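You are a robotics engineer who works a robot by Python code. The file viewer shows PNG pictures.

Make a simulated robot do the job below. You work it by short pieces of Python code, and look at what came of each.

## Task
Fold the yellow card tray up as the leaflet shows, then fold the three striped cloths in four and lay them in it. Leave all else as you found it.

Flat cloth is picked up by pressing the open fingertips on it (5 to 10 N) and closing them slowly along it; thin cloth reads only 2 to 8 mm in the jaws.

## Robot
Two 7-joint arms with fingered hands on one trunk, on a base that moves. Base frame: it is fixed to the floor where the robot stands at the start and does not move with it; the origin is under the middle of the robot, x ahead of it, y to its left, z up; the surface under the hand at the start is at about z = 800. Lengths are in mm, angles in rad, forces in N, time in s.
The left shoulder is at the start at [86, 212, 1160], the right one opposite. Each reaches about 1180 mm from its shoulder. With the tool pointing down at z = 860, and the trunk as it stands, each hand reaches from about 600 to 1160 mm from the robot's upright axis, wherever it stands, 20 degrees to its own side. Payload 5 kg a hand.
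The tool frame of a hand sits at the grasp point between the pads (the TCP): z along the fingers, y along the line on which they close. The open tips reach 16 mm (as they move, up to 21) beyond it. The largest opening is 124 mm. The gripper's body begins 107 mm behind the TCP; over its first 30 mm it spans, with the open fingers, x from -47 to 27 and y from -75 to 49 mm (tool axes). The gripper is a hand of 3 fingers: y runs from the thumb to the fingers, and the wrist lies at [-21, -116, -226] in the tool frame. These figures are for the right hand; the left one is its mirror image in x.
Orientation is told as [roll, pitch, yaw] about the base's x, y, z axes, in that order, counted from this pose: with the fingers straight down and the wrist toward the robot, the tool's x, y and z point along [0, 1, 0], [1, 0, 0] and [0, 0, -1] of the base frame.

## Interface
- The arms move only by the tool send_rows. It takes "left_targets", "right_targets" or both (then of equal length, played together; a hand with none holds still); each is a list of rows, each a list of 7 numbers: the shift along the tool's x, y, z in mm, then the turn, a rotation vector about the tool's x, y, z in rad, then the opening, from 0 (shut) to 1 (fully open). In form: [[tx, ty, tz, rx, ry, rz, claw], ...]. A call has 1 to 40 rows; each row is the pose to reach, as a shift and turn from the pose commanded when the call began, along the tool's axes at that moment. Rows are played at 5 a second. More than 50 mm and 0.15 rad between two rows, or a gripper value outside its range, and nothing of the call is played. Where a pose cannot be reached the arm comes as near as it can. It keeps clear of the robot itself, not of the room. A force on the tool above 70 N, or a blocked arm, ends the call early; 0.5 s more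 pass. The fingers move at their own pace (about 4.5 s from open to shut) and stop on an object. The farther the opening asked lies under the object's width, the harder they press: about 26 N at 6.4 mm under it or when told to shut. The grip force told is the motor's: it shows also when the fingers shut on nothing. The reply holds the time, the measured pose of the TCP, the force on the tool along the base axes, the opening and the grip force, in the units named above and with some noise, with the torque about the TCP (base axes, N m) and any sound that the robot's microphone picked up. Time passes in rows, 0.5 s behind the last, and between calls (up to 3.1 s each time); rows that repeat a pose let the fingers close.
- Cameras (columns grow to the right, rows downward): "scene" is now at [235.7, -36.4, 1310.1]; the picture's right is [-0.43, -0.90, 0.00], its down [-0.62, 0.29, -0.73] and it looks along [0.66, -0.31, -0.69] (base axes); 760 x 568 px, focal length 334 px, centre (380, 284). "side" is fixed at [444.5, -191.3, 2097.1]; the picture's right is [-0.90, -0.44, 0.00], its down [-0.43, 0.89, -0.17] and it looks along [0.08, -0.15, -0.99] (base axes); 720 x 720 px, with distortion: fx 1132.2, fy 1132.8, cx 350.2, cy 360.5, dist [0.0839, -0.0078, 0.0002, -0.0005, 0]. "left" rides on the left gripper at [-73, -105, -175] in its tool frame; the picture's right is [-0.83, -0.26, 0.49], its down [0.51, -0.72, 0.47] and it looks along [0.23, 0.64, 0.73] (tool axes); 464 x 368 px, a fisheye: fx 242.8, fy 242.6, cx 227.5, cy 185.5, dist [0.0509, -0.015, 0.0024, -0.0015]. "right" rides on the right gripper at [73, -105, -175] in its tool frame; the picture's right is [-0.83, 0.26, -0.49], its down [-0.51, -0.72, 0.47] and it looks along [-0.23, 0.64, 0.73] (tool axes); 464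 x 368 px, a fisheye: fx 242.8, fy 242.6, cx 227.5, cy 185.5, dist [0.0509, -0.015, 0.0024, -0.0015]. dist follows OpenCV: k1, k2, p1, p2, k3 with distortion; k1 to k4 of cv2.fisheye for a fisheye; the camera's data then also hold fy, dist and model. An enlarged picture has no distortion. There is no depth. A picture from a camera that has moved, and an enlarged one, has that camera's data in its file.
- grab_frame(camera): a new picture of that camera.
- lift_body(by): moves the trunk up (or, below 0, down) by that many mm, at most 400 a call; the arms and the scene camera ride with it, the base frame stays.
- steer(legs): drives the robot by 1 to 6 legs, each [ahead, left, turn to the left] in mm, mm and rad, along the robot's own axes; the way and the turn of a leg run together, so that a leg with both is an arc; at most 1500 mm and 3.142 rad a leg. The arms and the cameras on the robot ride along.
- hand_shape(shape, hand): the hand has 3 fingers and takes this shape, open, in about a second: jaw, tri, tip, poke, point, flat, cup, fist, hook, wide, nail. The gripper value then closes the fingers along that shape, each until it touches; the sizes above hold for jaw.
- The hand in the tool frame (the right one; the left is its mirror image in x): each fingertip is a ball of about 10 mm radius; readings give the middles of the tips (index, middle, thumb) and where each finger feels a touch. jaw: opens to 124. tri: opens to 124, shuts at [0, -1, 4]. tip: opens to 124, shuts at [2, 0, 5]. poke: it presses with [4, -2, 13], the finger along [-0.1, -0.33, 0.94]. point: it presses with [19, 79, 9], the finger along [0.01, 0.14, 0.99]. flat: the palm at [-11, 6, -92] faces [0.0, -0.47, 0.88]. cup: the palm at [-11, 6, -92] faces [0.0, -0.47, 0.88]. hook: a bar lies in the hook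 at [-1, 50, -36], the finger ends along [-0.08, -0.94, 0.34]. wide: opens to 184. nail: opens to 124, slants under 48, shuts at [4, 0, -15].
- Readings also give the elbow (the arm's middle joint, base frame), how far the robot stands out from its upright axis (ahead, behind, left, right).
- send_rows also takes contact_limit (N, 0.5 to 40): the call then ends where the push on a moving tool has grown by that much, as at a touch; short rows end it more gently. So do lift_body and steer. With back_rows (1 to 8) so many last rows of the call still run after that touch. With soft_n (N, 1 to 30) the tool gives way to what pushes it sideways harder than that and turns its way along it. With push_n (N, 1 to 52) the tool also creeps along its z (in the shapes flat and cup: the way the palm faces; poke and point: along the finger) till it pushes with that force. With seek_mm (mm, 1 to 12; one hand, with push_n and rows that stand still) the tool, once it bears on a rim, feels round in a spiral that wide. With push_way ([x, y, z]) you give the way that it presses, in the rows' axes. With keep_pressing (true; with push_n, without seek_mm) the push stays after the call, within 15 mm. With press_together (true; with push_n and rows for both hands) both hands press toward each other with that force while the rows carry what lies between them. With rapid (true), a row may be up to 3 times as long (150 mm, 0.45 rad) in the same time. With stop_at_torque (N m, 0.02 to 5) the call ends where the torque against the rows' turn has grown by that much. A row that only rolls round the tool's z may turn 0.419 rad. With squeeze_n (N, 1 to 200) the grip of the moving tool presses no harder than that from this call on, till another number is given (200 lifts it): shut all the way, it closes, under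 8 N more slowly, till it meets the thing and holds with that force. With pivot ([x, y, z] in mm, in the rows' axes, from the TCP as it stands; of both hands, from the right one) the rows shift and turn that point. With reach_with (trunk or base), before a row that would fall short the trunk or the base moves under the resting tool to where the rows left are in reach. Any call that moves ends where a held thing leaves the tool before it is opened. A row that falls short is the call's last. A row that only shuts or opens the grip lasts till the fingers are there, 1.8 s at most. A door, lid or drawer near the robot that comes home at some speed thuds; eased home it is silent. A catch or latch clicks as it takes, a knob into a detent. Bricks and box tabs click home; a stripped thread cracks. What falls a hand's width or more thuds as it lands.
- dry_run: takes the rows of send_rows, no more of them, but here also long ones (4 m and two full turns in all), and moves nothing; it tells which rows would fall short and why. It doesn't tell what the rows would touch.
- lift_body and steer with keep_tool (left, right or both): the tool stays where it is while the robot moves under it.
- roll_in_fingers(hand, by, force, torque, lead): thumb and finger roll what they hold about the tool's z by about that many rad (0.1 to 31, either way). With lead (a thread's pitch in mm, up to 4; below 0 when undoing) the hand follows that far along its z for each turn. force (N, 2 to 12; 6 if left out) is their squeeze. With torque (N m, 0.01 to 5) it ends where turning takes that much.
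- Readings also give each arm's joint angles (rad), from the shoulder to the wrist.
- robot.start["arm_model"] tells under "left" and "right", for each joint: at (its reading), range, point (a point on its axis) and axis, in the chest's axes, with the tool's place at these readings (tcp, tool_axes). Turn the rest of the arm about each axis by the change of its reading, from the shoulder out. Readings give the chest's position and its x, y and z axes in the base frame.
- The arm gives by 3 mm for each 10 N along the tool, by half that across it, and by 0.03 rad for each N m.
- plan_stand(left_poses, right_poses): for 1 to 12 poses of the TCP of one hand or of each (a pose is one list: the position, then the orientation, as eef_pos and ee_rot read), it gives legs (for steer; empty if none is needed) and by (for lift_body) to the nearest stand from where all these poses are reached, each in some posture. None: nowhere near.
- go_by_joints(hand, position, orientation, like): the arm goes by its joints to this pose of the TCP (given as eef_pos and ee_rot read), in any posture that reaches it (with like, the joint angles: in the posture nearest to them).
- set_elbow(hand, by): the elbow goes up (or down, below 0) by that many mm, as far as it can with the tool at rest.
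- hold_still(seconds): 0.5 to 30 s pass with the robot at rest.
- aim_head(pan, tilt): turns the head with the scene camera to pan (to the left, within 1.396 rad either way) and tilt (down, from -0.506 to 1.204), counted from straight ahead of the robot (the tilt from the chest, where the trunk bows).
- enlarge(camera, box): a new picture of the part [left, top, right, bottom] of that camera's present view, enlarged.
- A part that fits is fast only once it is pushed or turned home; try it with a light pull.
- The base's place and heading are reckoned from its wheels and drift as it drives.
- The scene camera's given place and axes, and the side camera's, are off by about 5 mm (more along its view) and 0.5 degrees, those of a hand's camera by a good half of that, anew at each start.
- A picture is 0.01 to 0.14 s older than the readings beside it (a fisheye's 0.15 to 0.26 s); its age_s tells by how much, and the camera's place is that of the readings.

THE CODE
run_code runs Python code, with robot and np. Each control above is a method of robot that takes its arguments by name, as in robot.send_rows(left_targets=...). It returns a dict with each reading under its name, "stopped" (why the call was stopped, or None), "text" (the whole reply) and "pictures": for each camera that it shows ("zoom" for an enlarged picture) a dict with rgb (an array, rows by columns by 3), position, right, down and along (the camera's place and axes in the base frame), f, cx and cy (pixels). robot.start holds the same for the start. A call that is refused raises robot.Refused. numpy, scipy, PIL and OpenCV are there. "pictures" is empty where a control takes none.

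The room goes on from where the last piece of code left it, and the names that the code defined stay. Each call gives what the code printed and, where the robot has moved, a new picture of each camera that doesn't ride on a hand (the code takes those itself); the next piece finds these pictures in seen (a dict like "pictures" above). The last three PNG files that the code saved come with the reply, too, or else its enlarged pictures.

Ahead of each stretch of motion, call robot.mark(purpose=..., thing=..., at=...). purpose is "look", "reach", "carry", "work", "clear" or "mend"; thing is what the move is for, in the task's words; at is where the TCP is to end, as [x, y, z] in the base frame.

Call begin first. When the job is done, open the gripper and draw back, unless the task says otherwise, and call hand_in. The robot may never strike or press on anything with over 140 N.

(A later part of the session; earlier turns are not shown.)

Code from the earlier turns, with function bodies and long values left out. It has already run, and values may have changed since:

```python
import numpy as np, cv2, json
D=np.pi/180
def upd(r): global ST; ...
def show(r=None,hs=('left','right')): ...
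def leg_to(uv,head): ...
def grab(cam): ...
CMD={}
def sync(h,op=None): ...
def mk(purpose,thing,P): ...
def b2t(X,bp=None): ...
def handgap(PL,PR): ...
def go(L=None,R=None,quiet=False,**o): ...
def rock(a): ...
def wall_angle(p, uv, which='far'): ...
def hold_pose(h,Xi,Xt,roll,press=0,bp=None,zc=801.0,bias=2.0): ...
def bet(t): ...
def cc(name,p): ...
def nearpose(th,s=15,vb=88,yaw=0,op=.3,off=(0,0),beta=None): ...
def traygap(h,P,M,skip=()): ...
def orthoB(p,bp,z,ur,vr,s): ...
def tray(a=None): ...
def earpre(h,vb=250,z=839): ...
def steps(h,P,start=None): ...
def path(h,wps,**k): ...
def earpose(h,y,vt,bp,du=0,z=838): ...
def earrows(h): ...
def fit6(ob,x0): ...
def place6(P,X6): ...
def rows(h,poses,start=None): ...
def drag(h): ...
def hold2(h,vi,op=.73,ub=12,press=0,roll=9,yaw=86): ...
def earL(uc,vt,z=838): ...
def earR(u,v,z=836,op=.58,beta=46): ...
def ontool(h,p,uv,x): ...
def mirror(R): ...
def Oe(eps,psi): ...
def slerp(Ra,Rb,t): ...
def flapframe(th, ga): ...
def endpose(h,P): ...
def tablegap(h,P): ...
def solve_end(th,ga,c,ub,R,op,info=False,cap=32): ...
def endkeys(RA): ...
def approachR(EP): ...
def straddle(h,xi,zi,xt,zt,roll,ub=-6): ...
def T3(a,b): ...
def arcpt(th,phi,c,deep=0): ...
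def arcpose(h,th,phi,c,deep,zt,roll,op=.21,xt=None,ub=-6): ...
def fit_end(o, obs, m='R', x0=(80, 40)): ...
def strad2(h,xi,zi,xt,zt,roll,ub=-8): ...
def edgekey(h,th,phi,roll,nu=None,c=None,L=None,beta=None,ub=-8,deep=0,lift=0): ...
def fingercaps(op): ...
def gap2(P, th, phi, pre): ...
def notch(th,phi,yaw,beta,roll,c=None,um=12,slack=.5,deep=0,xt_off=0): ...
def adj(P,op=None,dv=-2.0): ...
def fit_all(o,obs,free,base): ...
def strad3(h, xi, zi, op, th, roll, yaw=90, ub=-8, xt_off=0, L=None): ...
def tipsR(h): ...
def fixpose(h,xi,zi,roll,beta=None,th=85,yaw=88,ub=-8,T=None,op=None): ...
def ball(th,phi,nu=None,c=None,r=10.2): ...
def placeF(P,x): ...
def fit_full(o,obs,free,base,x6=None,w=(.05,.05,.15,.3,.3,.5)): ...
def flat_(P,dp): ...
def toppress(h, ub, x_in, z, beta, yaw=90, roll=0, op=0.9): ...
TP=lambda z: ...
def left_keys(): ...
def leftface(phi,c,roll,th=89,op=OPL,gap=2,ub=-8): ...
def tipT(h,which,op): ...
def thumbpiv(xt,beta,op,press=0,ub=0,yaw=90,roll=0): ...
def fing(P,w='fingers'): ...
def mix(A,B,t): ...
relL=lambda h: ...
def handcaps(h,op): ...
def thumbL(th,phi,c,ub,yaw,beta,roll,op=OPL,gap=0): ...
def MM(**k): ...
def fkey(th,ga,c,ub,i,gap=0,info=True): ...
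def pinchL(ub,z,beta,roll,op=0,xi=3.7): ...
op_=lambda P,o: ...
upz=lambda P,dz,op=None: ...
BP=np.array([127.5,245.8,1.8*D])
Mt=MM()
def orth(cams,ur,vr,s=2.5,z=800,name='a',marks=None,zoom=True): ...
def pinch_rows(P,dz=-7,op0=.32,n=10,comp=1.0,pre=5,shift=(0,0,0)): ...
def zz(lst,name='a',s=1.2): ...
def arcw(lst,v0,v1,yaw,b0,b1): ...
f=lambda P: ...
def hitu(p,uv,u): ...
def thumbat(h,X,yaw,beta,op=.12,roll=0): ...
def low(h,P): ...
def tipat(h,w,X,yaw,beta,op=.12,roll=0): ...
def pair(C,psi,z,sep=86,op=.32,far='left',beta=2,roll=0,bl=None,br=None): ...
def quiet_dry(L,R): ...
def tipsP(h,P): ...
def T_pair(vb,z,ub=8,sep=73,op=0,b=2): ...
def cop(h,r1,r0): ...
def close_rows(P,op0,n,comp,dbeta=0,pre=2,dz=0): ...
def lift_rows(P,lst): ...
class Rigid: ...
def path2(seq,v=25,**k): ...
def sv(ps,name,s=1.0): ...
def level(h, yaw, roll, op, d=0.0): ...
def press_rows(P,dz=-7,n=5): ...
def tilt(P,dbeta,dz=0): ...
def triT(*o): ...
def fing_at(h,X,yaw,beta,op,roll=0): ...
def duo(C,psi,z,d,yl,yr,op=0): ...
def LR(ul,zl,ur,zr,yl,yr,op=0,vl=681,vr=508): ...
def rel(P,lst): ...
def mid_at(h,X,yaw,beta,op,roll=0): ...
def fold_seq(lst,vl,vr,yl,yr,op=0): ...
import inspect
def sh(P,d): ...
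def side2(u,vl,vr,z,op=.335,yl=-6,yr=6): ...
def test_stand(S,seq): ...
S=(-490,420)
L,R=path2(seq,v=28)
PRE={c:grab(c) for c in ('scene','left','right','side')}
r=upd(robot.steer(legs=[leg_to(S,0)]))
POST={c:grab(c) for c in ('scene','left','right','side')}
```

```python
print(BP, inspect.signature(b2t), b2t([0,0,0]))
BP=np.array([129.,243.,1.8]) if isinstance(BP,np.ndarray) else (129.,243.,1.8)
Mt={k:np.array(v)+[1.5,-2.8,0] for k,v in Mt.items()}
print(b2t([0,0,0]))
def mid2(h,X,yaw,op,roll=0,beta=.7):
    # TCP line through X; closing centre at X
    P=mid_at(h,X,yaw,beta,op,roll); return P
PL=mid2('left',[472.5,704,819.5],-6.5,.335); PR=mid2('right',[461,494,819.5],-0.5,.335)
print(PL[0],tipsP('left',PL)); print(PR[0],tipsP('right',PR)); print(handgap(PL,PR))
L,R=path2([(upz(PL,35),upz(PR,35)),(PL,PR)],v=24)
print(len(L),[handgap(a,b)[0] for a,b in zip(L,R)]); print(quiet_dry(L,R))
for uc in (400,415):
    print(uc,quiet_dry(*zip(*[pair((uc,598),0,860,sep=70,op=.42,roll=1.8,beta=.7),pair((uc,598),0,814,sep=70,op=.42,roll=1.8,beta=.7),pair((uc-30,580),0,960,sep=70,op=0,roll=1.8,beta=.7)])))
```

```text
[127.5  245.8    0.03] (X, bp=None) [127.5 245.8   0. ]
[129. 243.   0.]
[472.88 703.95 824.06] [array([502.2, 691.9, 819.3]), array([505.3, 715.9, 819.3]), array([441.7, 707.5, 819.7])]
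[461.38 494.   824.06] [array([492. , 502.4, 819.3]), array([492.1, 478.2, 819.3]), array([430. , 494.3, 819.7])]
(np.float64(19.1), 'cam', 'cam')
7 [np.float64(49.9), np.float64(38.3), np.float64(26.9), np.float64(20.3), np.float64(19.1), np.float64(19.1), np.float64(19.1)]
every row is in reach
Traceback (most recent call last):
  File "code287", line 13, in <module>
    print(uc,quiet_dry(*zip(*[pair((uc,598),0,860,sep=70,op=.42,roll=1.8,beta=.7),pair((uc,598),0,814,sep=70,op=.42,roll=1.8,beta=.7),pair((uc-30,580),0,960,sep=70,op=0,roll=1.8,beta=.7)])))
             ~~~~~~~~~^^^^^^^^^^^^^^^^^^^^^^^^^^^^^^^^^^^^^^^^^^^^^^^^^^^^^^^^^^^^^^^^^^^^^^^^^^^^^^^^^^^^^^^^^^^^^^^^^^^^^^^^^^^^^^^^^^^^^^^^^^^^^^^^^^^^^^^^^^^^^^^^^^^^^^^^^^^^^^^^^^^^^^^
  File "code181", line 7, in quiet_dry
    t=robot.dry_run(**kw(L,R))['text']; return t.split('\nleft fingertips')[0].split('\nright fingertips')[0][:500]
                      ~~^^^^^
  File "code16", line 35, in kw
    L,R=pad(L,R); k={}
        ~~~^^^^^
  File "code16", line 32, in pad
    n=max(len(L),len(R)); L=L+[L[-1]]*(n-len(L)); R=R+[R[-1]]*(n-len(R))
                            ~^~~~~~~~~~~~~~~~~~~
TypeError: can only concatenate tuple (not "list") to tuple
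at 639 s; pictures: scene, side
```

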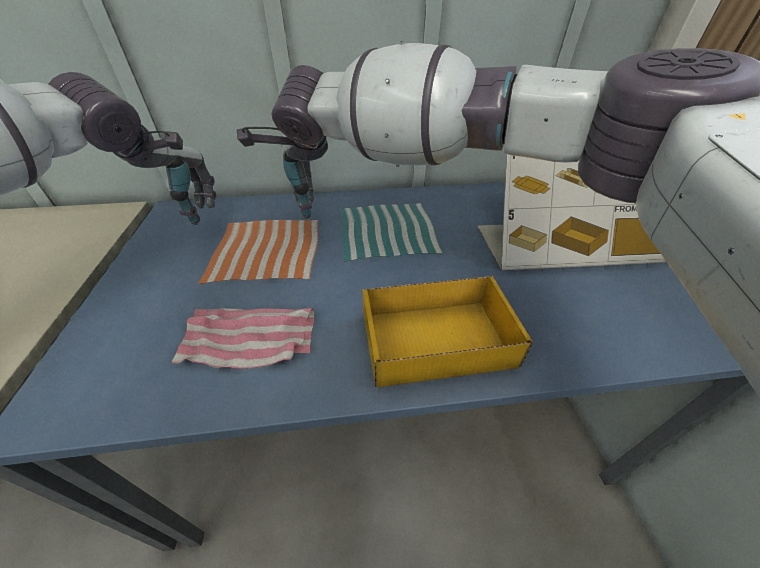

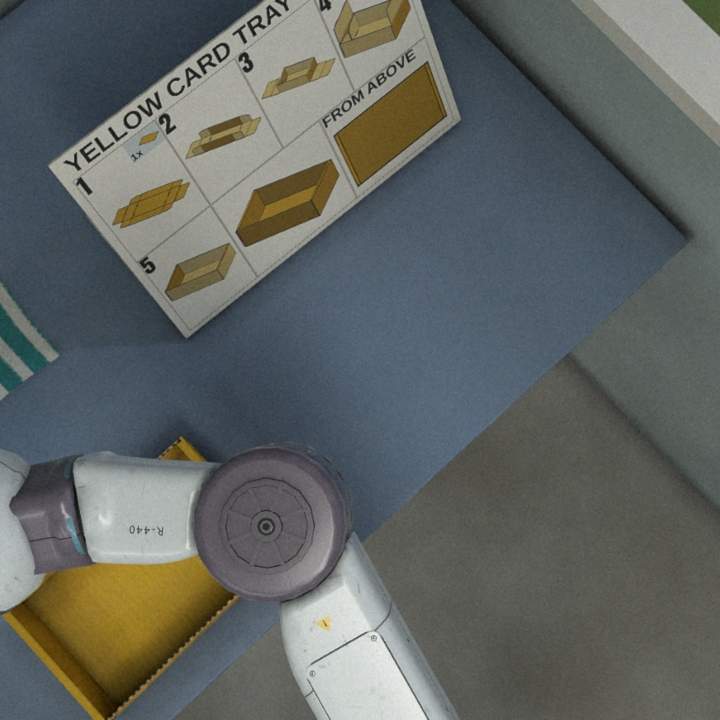

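```python
BP=np.array([129.,243.,1.8*D]); print(b2t([0,100,0]))
def dry2(seq): return quiet_dry([s[0] for s in seq],[s[1] for s in seq])
for uc in (400,415):
    print(uc,dry2([pair((uc,598),0,860,sep=70,op=.42,roll=1.8,beta=.7),pair((uc,598),0,814,sep=70,op=.42,roll=1.8,beta=.7),pair((uc-30,580),0,960,sep=70,op=0,roll=1.8,beta=.7)]))
mk('reach','orange striped cloth',PL[0])
r=go(L,R)
orth(['scene','left','right'],(320,620),(455,755),s=2.0,z=802,name='a')
sv([grab('left'),grab('right')],'b',1.6)
```

```text
[125.86 342.95   0.  ]
400 every row is in reach
415 every row is in reach
t 640.8 stopped None
  left T [474.75 704.29 822.3 ] rpy [-0.23 -0.8  -6.78] F [-0.13  0.05 -0.1 ] w 41.8 g 0.0 elb [ -29.  926. 1150.]
  right T [462.42 495.13 821.7 ] rpy [-0.   -0.69 -0.36] F [-0.89  0.05 -0.6 ] w 41.8 g 0.2 elb [  69.  140. 1141.]
   > left joints allow a turn about the tool's z of: [1.396, -1.92]
   > right joints allow a turn about the tool's z of: [1.222, -1.571]
[(589, 742, 3), (589, 742, 3)]
at 641 s; pictures: scene, side, a.png, b.png
```

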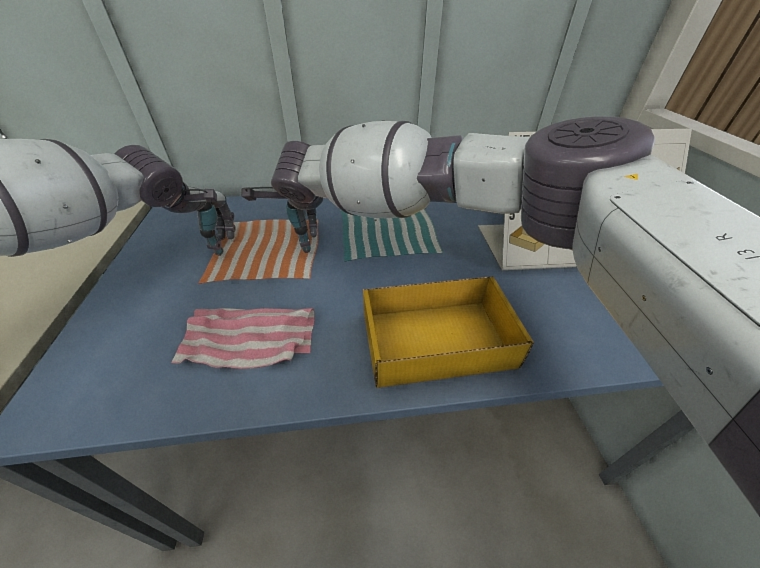

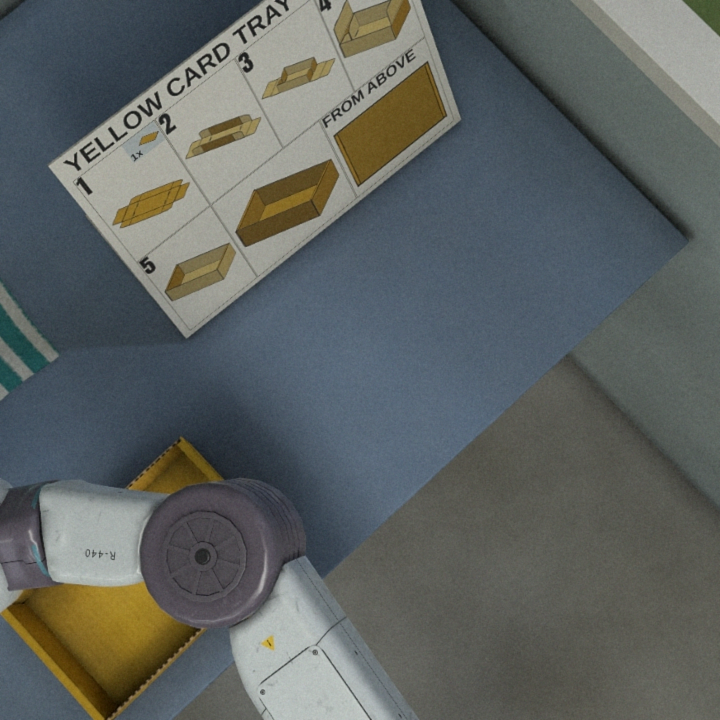

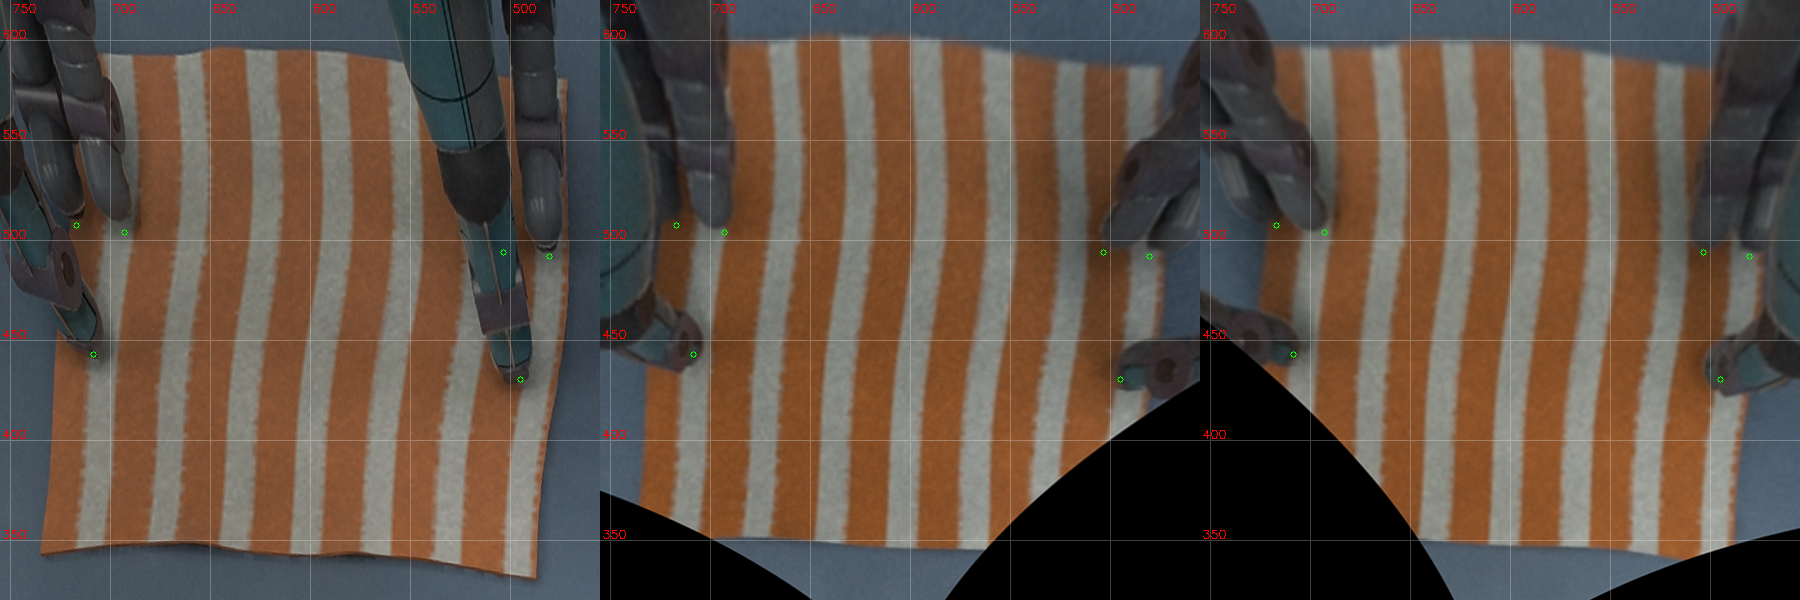

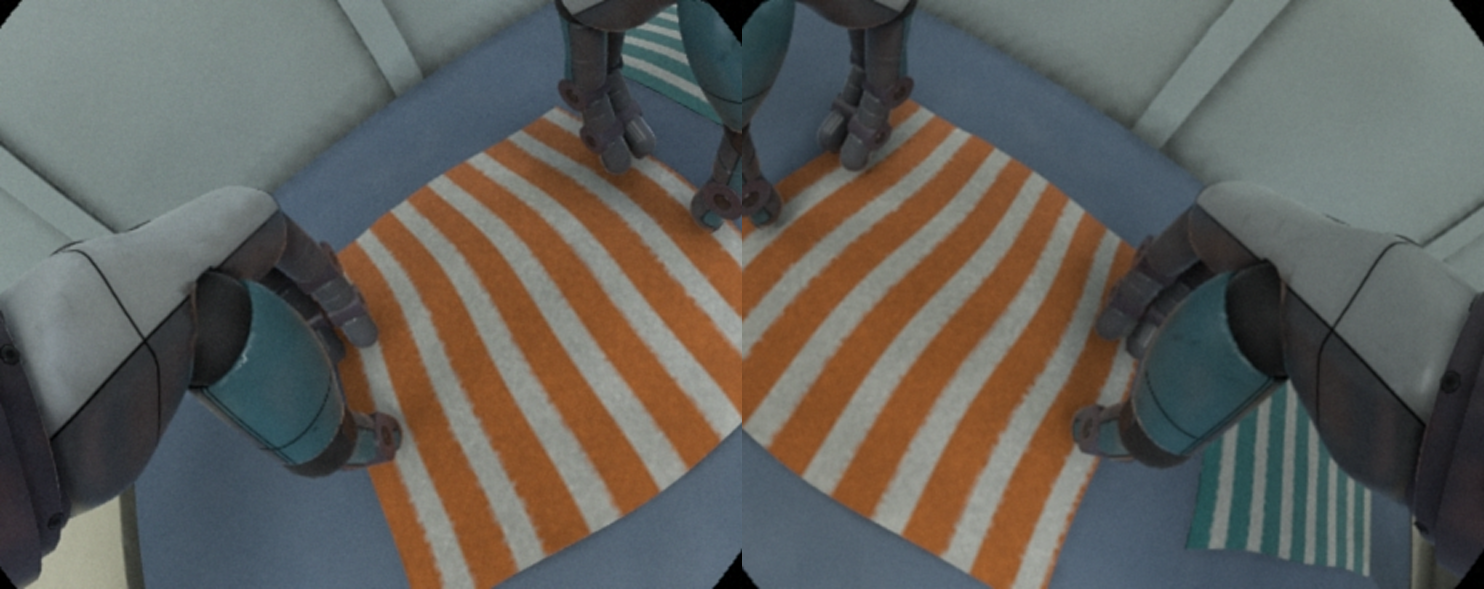

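```python
sync('left');sync('right')
L=pinch_rows(CMD['left'],-7,.335,9,0,pre=4); R=pinch_rows(CMD['right'],-6.5,.335,9,0,pre=4)
mk('work','orange striped cloth',L)
r=go(L,R,push_n=7)
CMD['left']=op_(CMD['left'],0); CMD['right']=op_(CMD['right'],0)
zz([('scene',[465,600,815],160),('left',[465,640,815],130),('right',[465,560,815],130)],'a',1.0)
sv([grab('left'),grab('right')],'b',1.6)
```

```text
t 646.4 stopped None
  left T [474.22 703.74 813.6 ] rpy [-0.29 -1.2  -6.78] F [-0.76  0.    8.5 ] w 5.8 g 26.1 elb [ -29.  926. 1143.]
  right T [462.75 495.38 813.8 ] rpy [ 0.23 -1.03 -0.36] F [-1.68  0.37  7.5 ] w 5.8 g 25.3 elb [  70.  141. 1133.]
   > left_mean force: [-0.18, 0.06, 6.81]
   > right_mean force: [-0.59, 0.34, 6.79]
   > left joints allow a turn about the tool's z of: [1.396, -1.92]
   > right joints allow a turn about the tool's z of: [1.222, -1.571]
[(589, 742, 3), (589, 742, 3)]
at 646 s; pictures: scene, side, a.png, b.png
```

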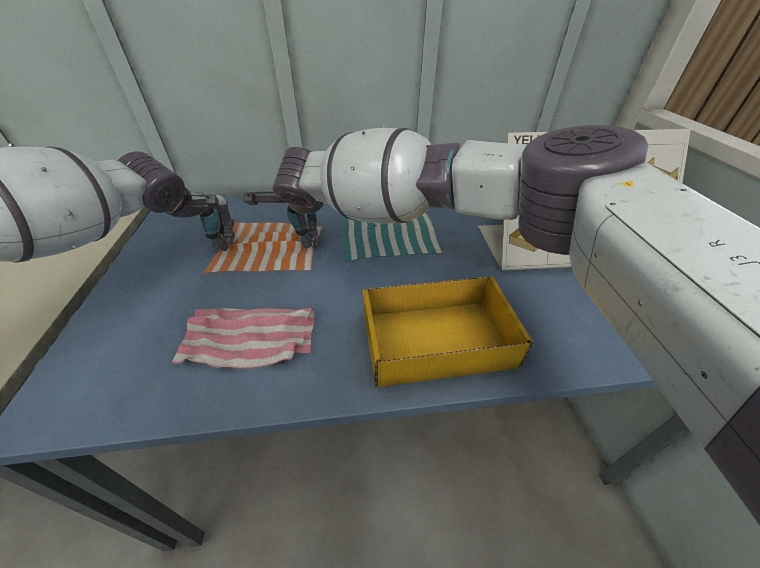

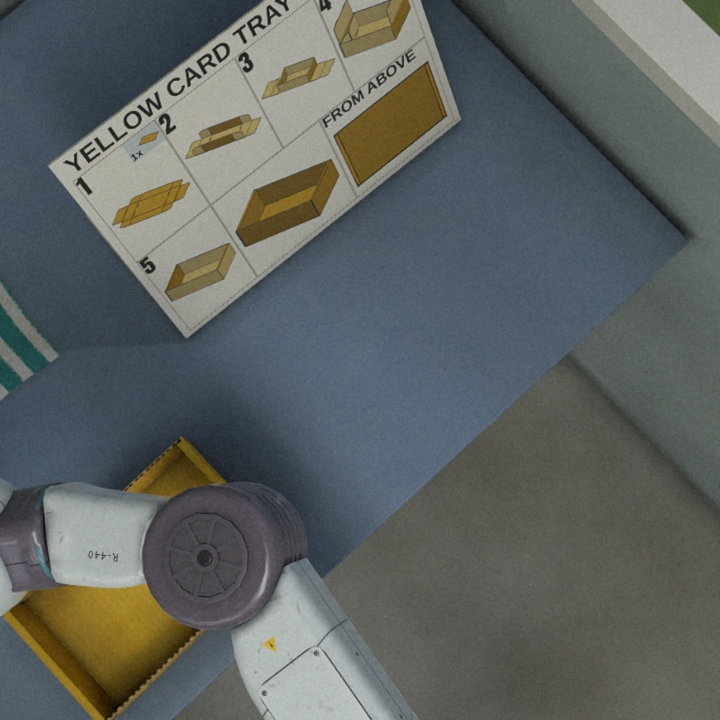

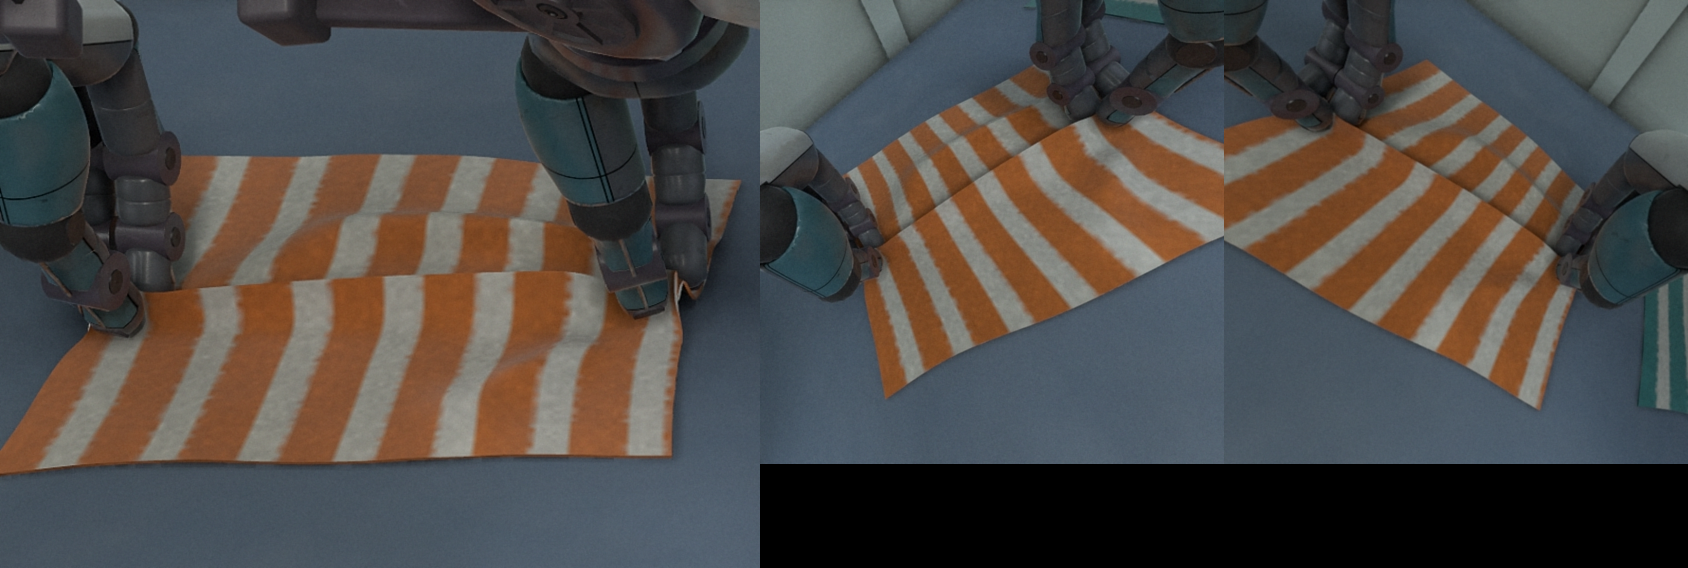

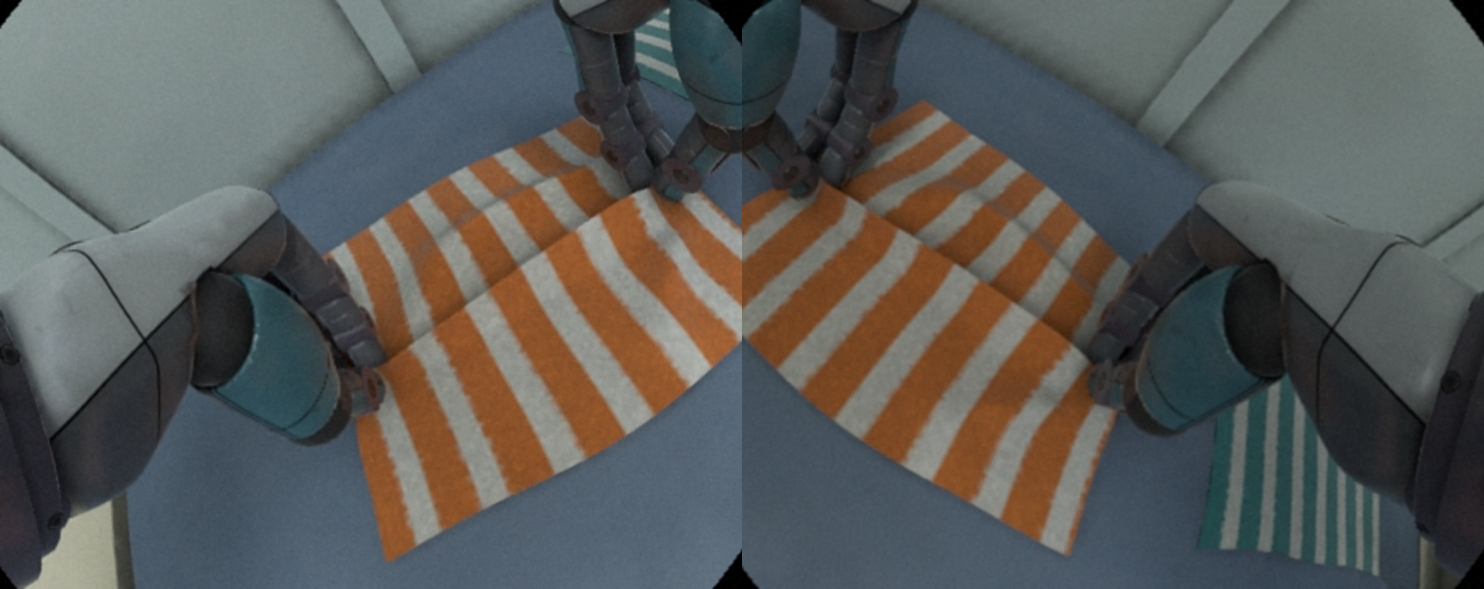

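```python
orth(['scene','left','right'],(320,620),(455,755),s=2.0,z=801,name='a')
zz([('scene',[463,485,810],40),('scene',[474,715,810],40)],'b',1.0)
```

```text
at 646 s; pictures: a.png, b.png
```

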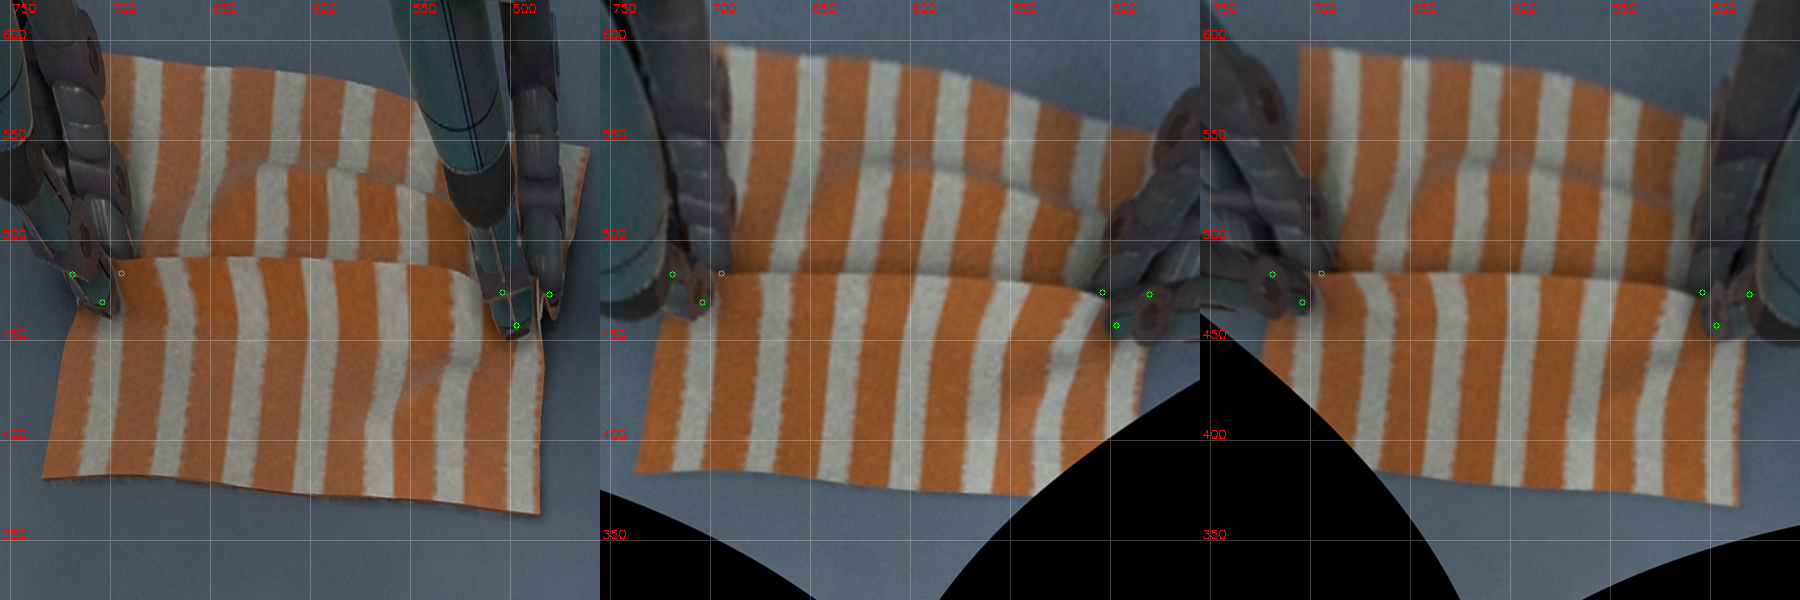

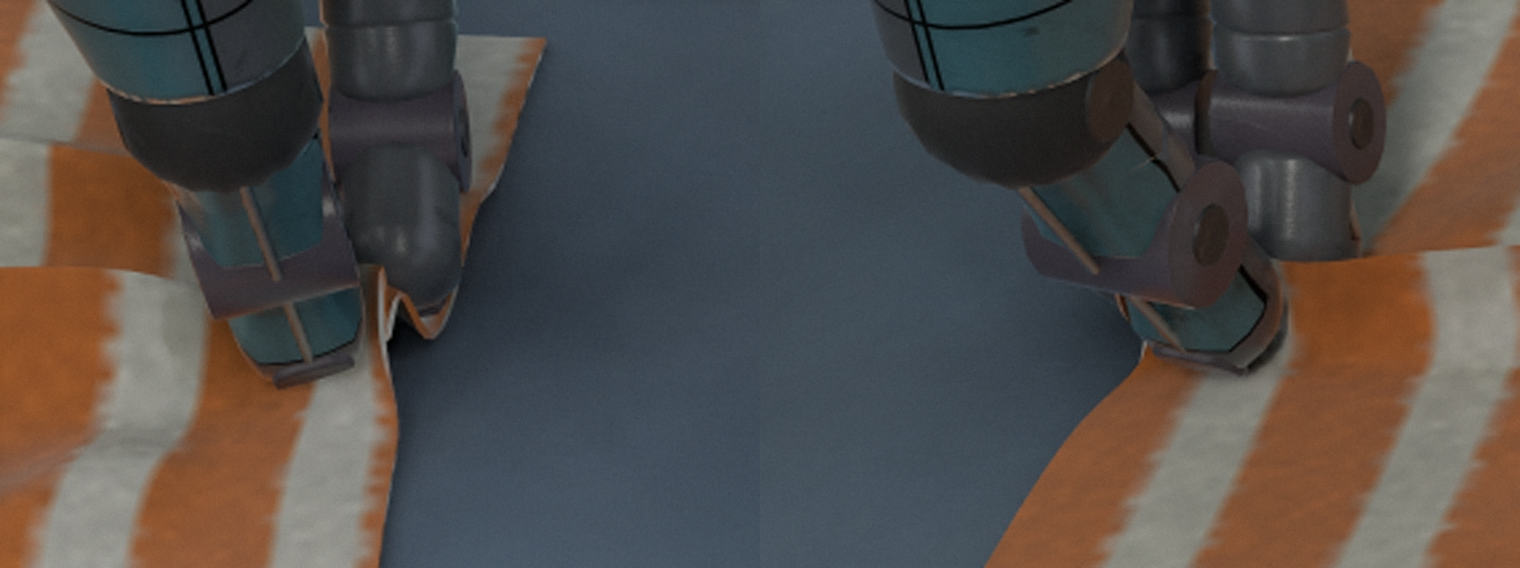

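```python
zz([('scene',[470,600,810],60),('scene',[465,490,810],28)],'a',1.15)
zz([('left',[470,600,812],60),('right',[470,600,812],60),('left',[465,510,812],45),('right',[474,690,812],45)],'b',1.0)
zz([('scene',[200,495,810],50),('scene',[200,720,810],50)],'c',1.15)
```

```text
at 646 s; pictures: a.png, b.png, c.png
```

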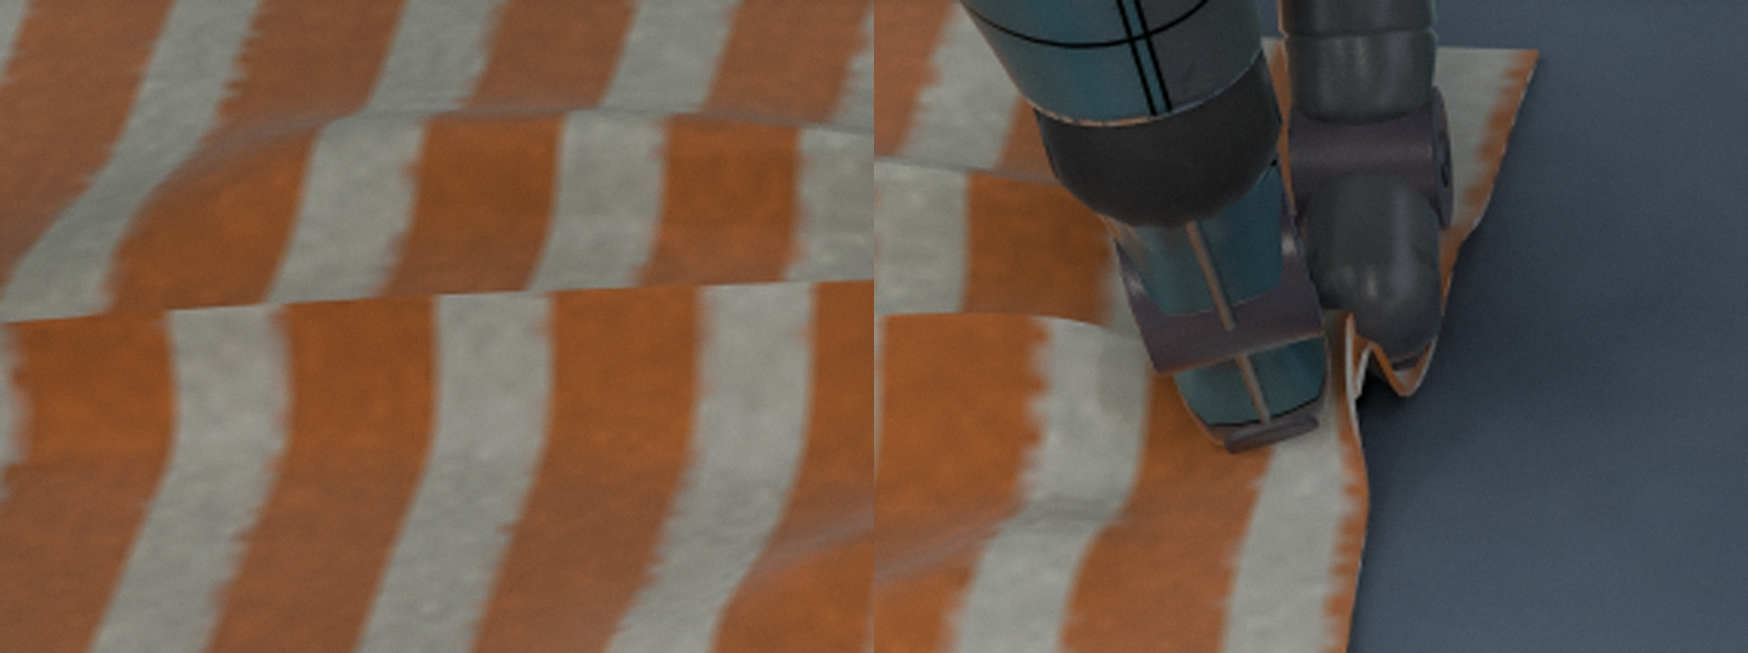

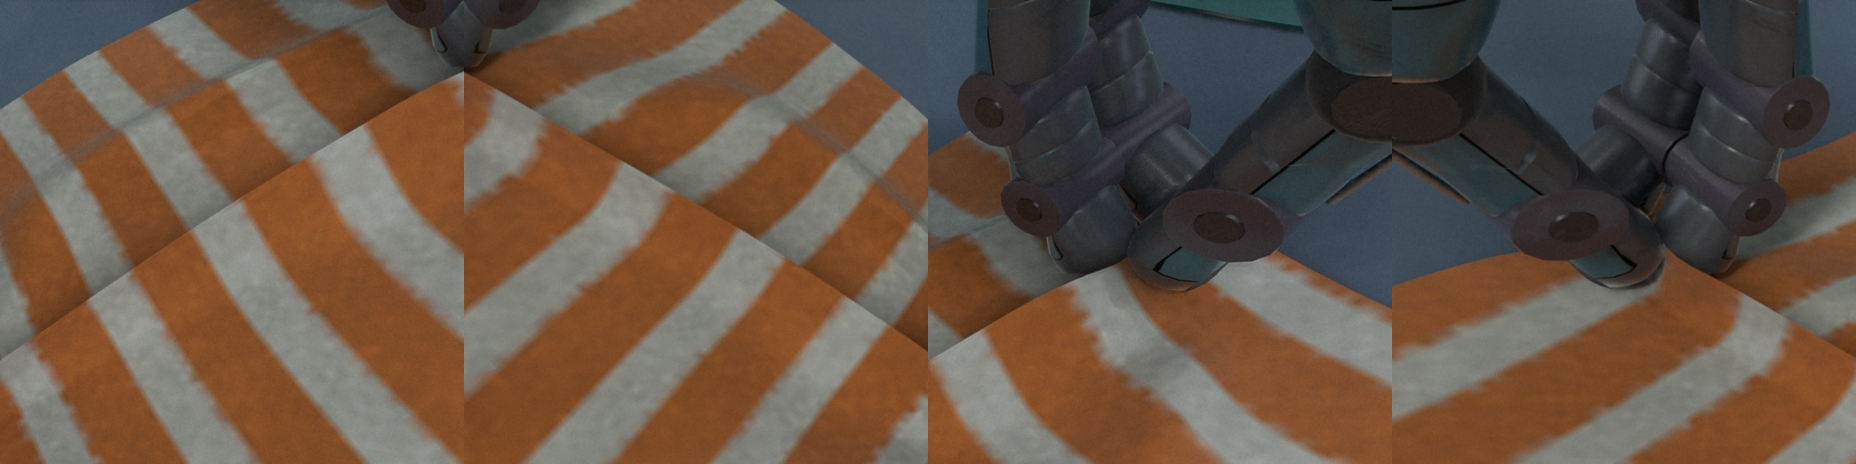

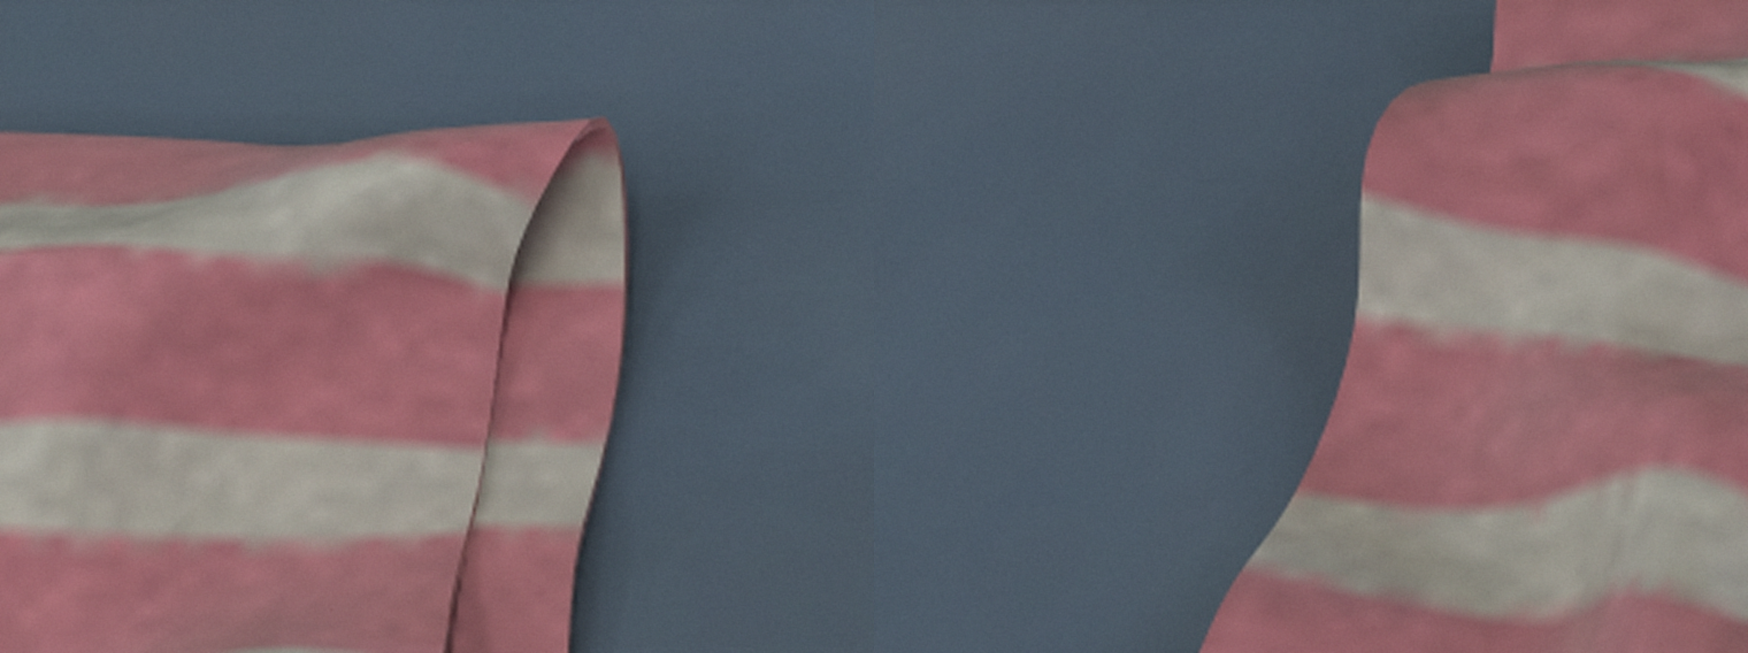

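```python
for o in (0,.1,.25,.335,.45,.66): print(o,[np.round(tipT('right',w,o),1).tolist() for w in('index','middle','thumb')])
def stroke(P,w0,thumb,fing,n=11):
    p,R,_=P; y=R[:,1].copy(); y[2]=0; y/=np.linalg.norm(y)
    return [(p+y*(fing-thumb)/2*i/n,R,(w0+(thumb+fing)*i/n)/124) for i in range(1,n+1)]
L=stroke(CMD['left'],5.8,39,9); R=stroke(CMD['right'],5.8,34,41)
L+= [L[-1]]; R+=[R[-1]]
print(L[-1][0],L[-1][2],R[-1][0],R[-1][2],handgap(L[-1],R[-1]))
mk('mend','orange striped cloth',L)
oL,oR=L[-1][2],R[-1][2]
r=go(L,R,push_n=5)
if not r['stopped']:
    CMD['left']=op_(CMD['left'],oL); CMD['right']=op_(CMD['right'],oR)
    PL=mid2('left',[474.4,704,822],-6.5,.25); PR=mid2('right',[462.5,497,822],-1,.25)
    L=[upz(CMD['left'],7),upz(CMD['left'],13)]; R=[upz(CMD['right'],7),upz(CMD['right'],13)]
    for t in (.2,.4,.6,.8,1,1):
        L.append((L[1][0]+(PL[0]-L[1][0])*t,PL[1],oL+(.25-oL)*t)); R.append((R[1][0]+(PR[0]-R[1][0])*t,PR[1],oR+(.25-oR)*t))
    print(min(handgap(a,b)[0] for a,b in zip(L,R)))
    mk('mend','orange striped cloth',L)
    r=go(L,R)
orth(['scene','left','right'],(320,620),(455,755),s=2.0,z=802,name='a')
zz([('scene',[465,600,815],160),('left',[465,640,815],130),('right',[465,560,815],130)],'b',1.0)
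```

```text
0 [[8.7, 10.0, 4.2], [-15.5, 10.0, 4.2], [0.0, -11.0, 3.0]]
0.1 [[8.7, 16.1, 4.5], [-15.5, 16.2, 4.5], [0.0, -17.1, 3.3]]
0.25 [[8.7, 25.2, 5.0], [-15.5, 25.5, 5.0], [0.0, -26.2, 3.8]]
0.335 [[8.7, 30.4, 5.2], [-15.5, 30.8, 5.2], [0.0, -31.4, 4.0]]
0.45 [[8.7, 37.4, 5.3], [-15.5, 37.9, 5.3], [0.0, -38.4, 4.1]]
0.66 [[8.7, 50.3, 5.2], [-15.5, 50.9, 5.2], [0.0, -51.3, 4.0]]
[459.33 705.51 813.6 ] 0.43387096774193545 [466.25 495.36 813.8 ] 0.6516129032258065 (np.float64(24.1), 'cam', 'cam')
t 649.3 stopped None
  left T [458.1  705.34 815.  ] rpy [-0.17 -0.4  -6.66] F [-1.94 -0.29  8.1 ] w 53.1 g 15.7 elb [ -37.  937. 1145.]
  right T [466.25 494.82 814.  ] rpy [ 0.06 -0.69 -0.47] F [1.58 0.13 8.9 ] w 88.2 g 18.1 elb [  70.  144. 1132.]
   > left joints allow a turn about the tool's z of: [1.571, -2.094]
   > right joints allow a turn about the tool's z of: [1.222, -1.571]
15.0
t 651.7 stopped None
  left T [475.96 705.03 819.5 ] rpy [ 0.11 -0.8  -6.49] F [-0.35  0.07 -0.2 ] w 31.9 g 0.1 elb [ -29.  926. 1143.]
  right T [463.22 496.57 820.4 ] rpy [-0.   -0.69 -0.88] F [-0.87 -0.26 -0.8 ] w 32.2 g 0.1 elb [  70.  141. 1136.]
   > left joints allow a turn about the tool's z of: [1.396, -1.92]
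   > right joints allow a turn about the tool's z of: [1.222, -1.571]
at 652 s; pictures: scene, side, a.png, b.png
```

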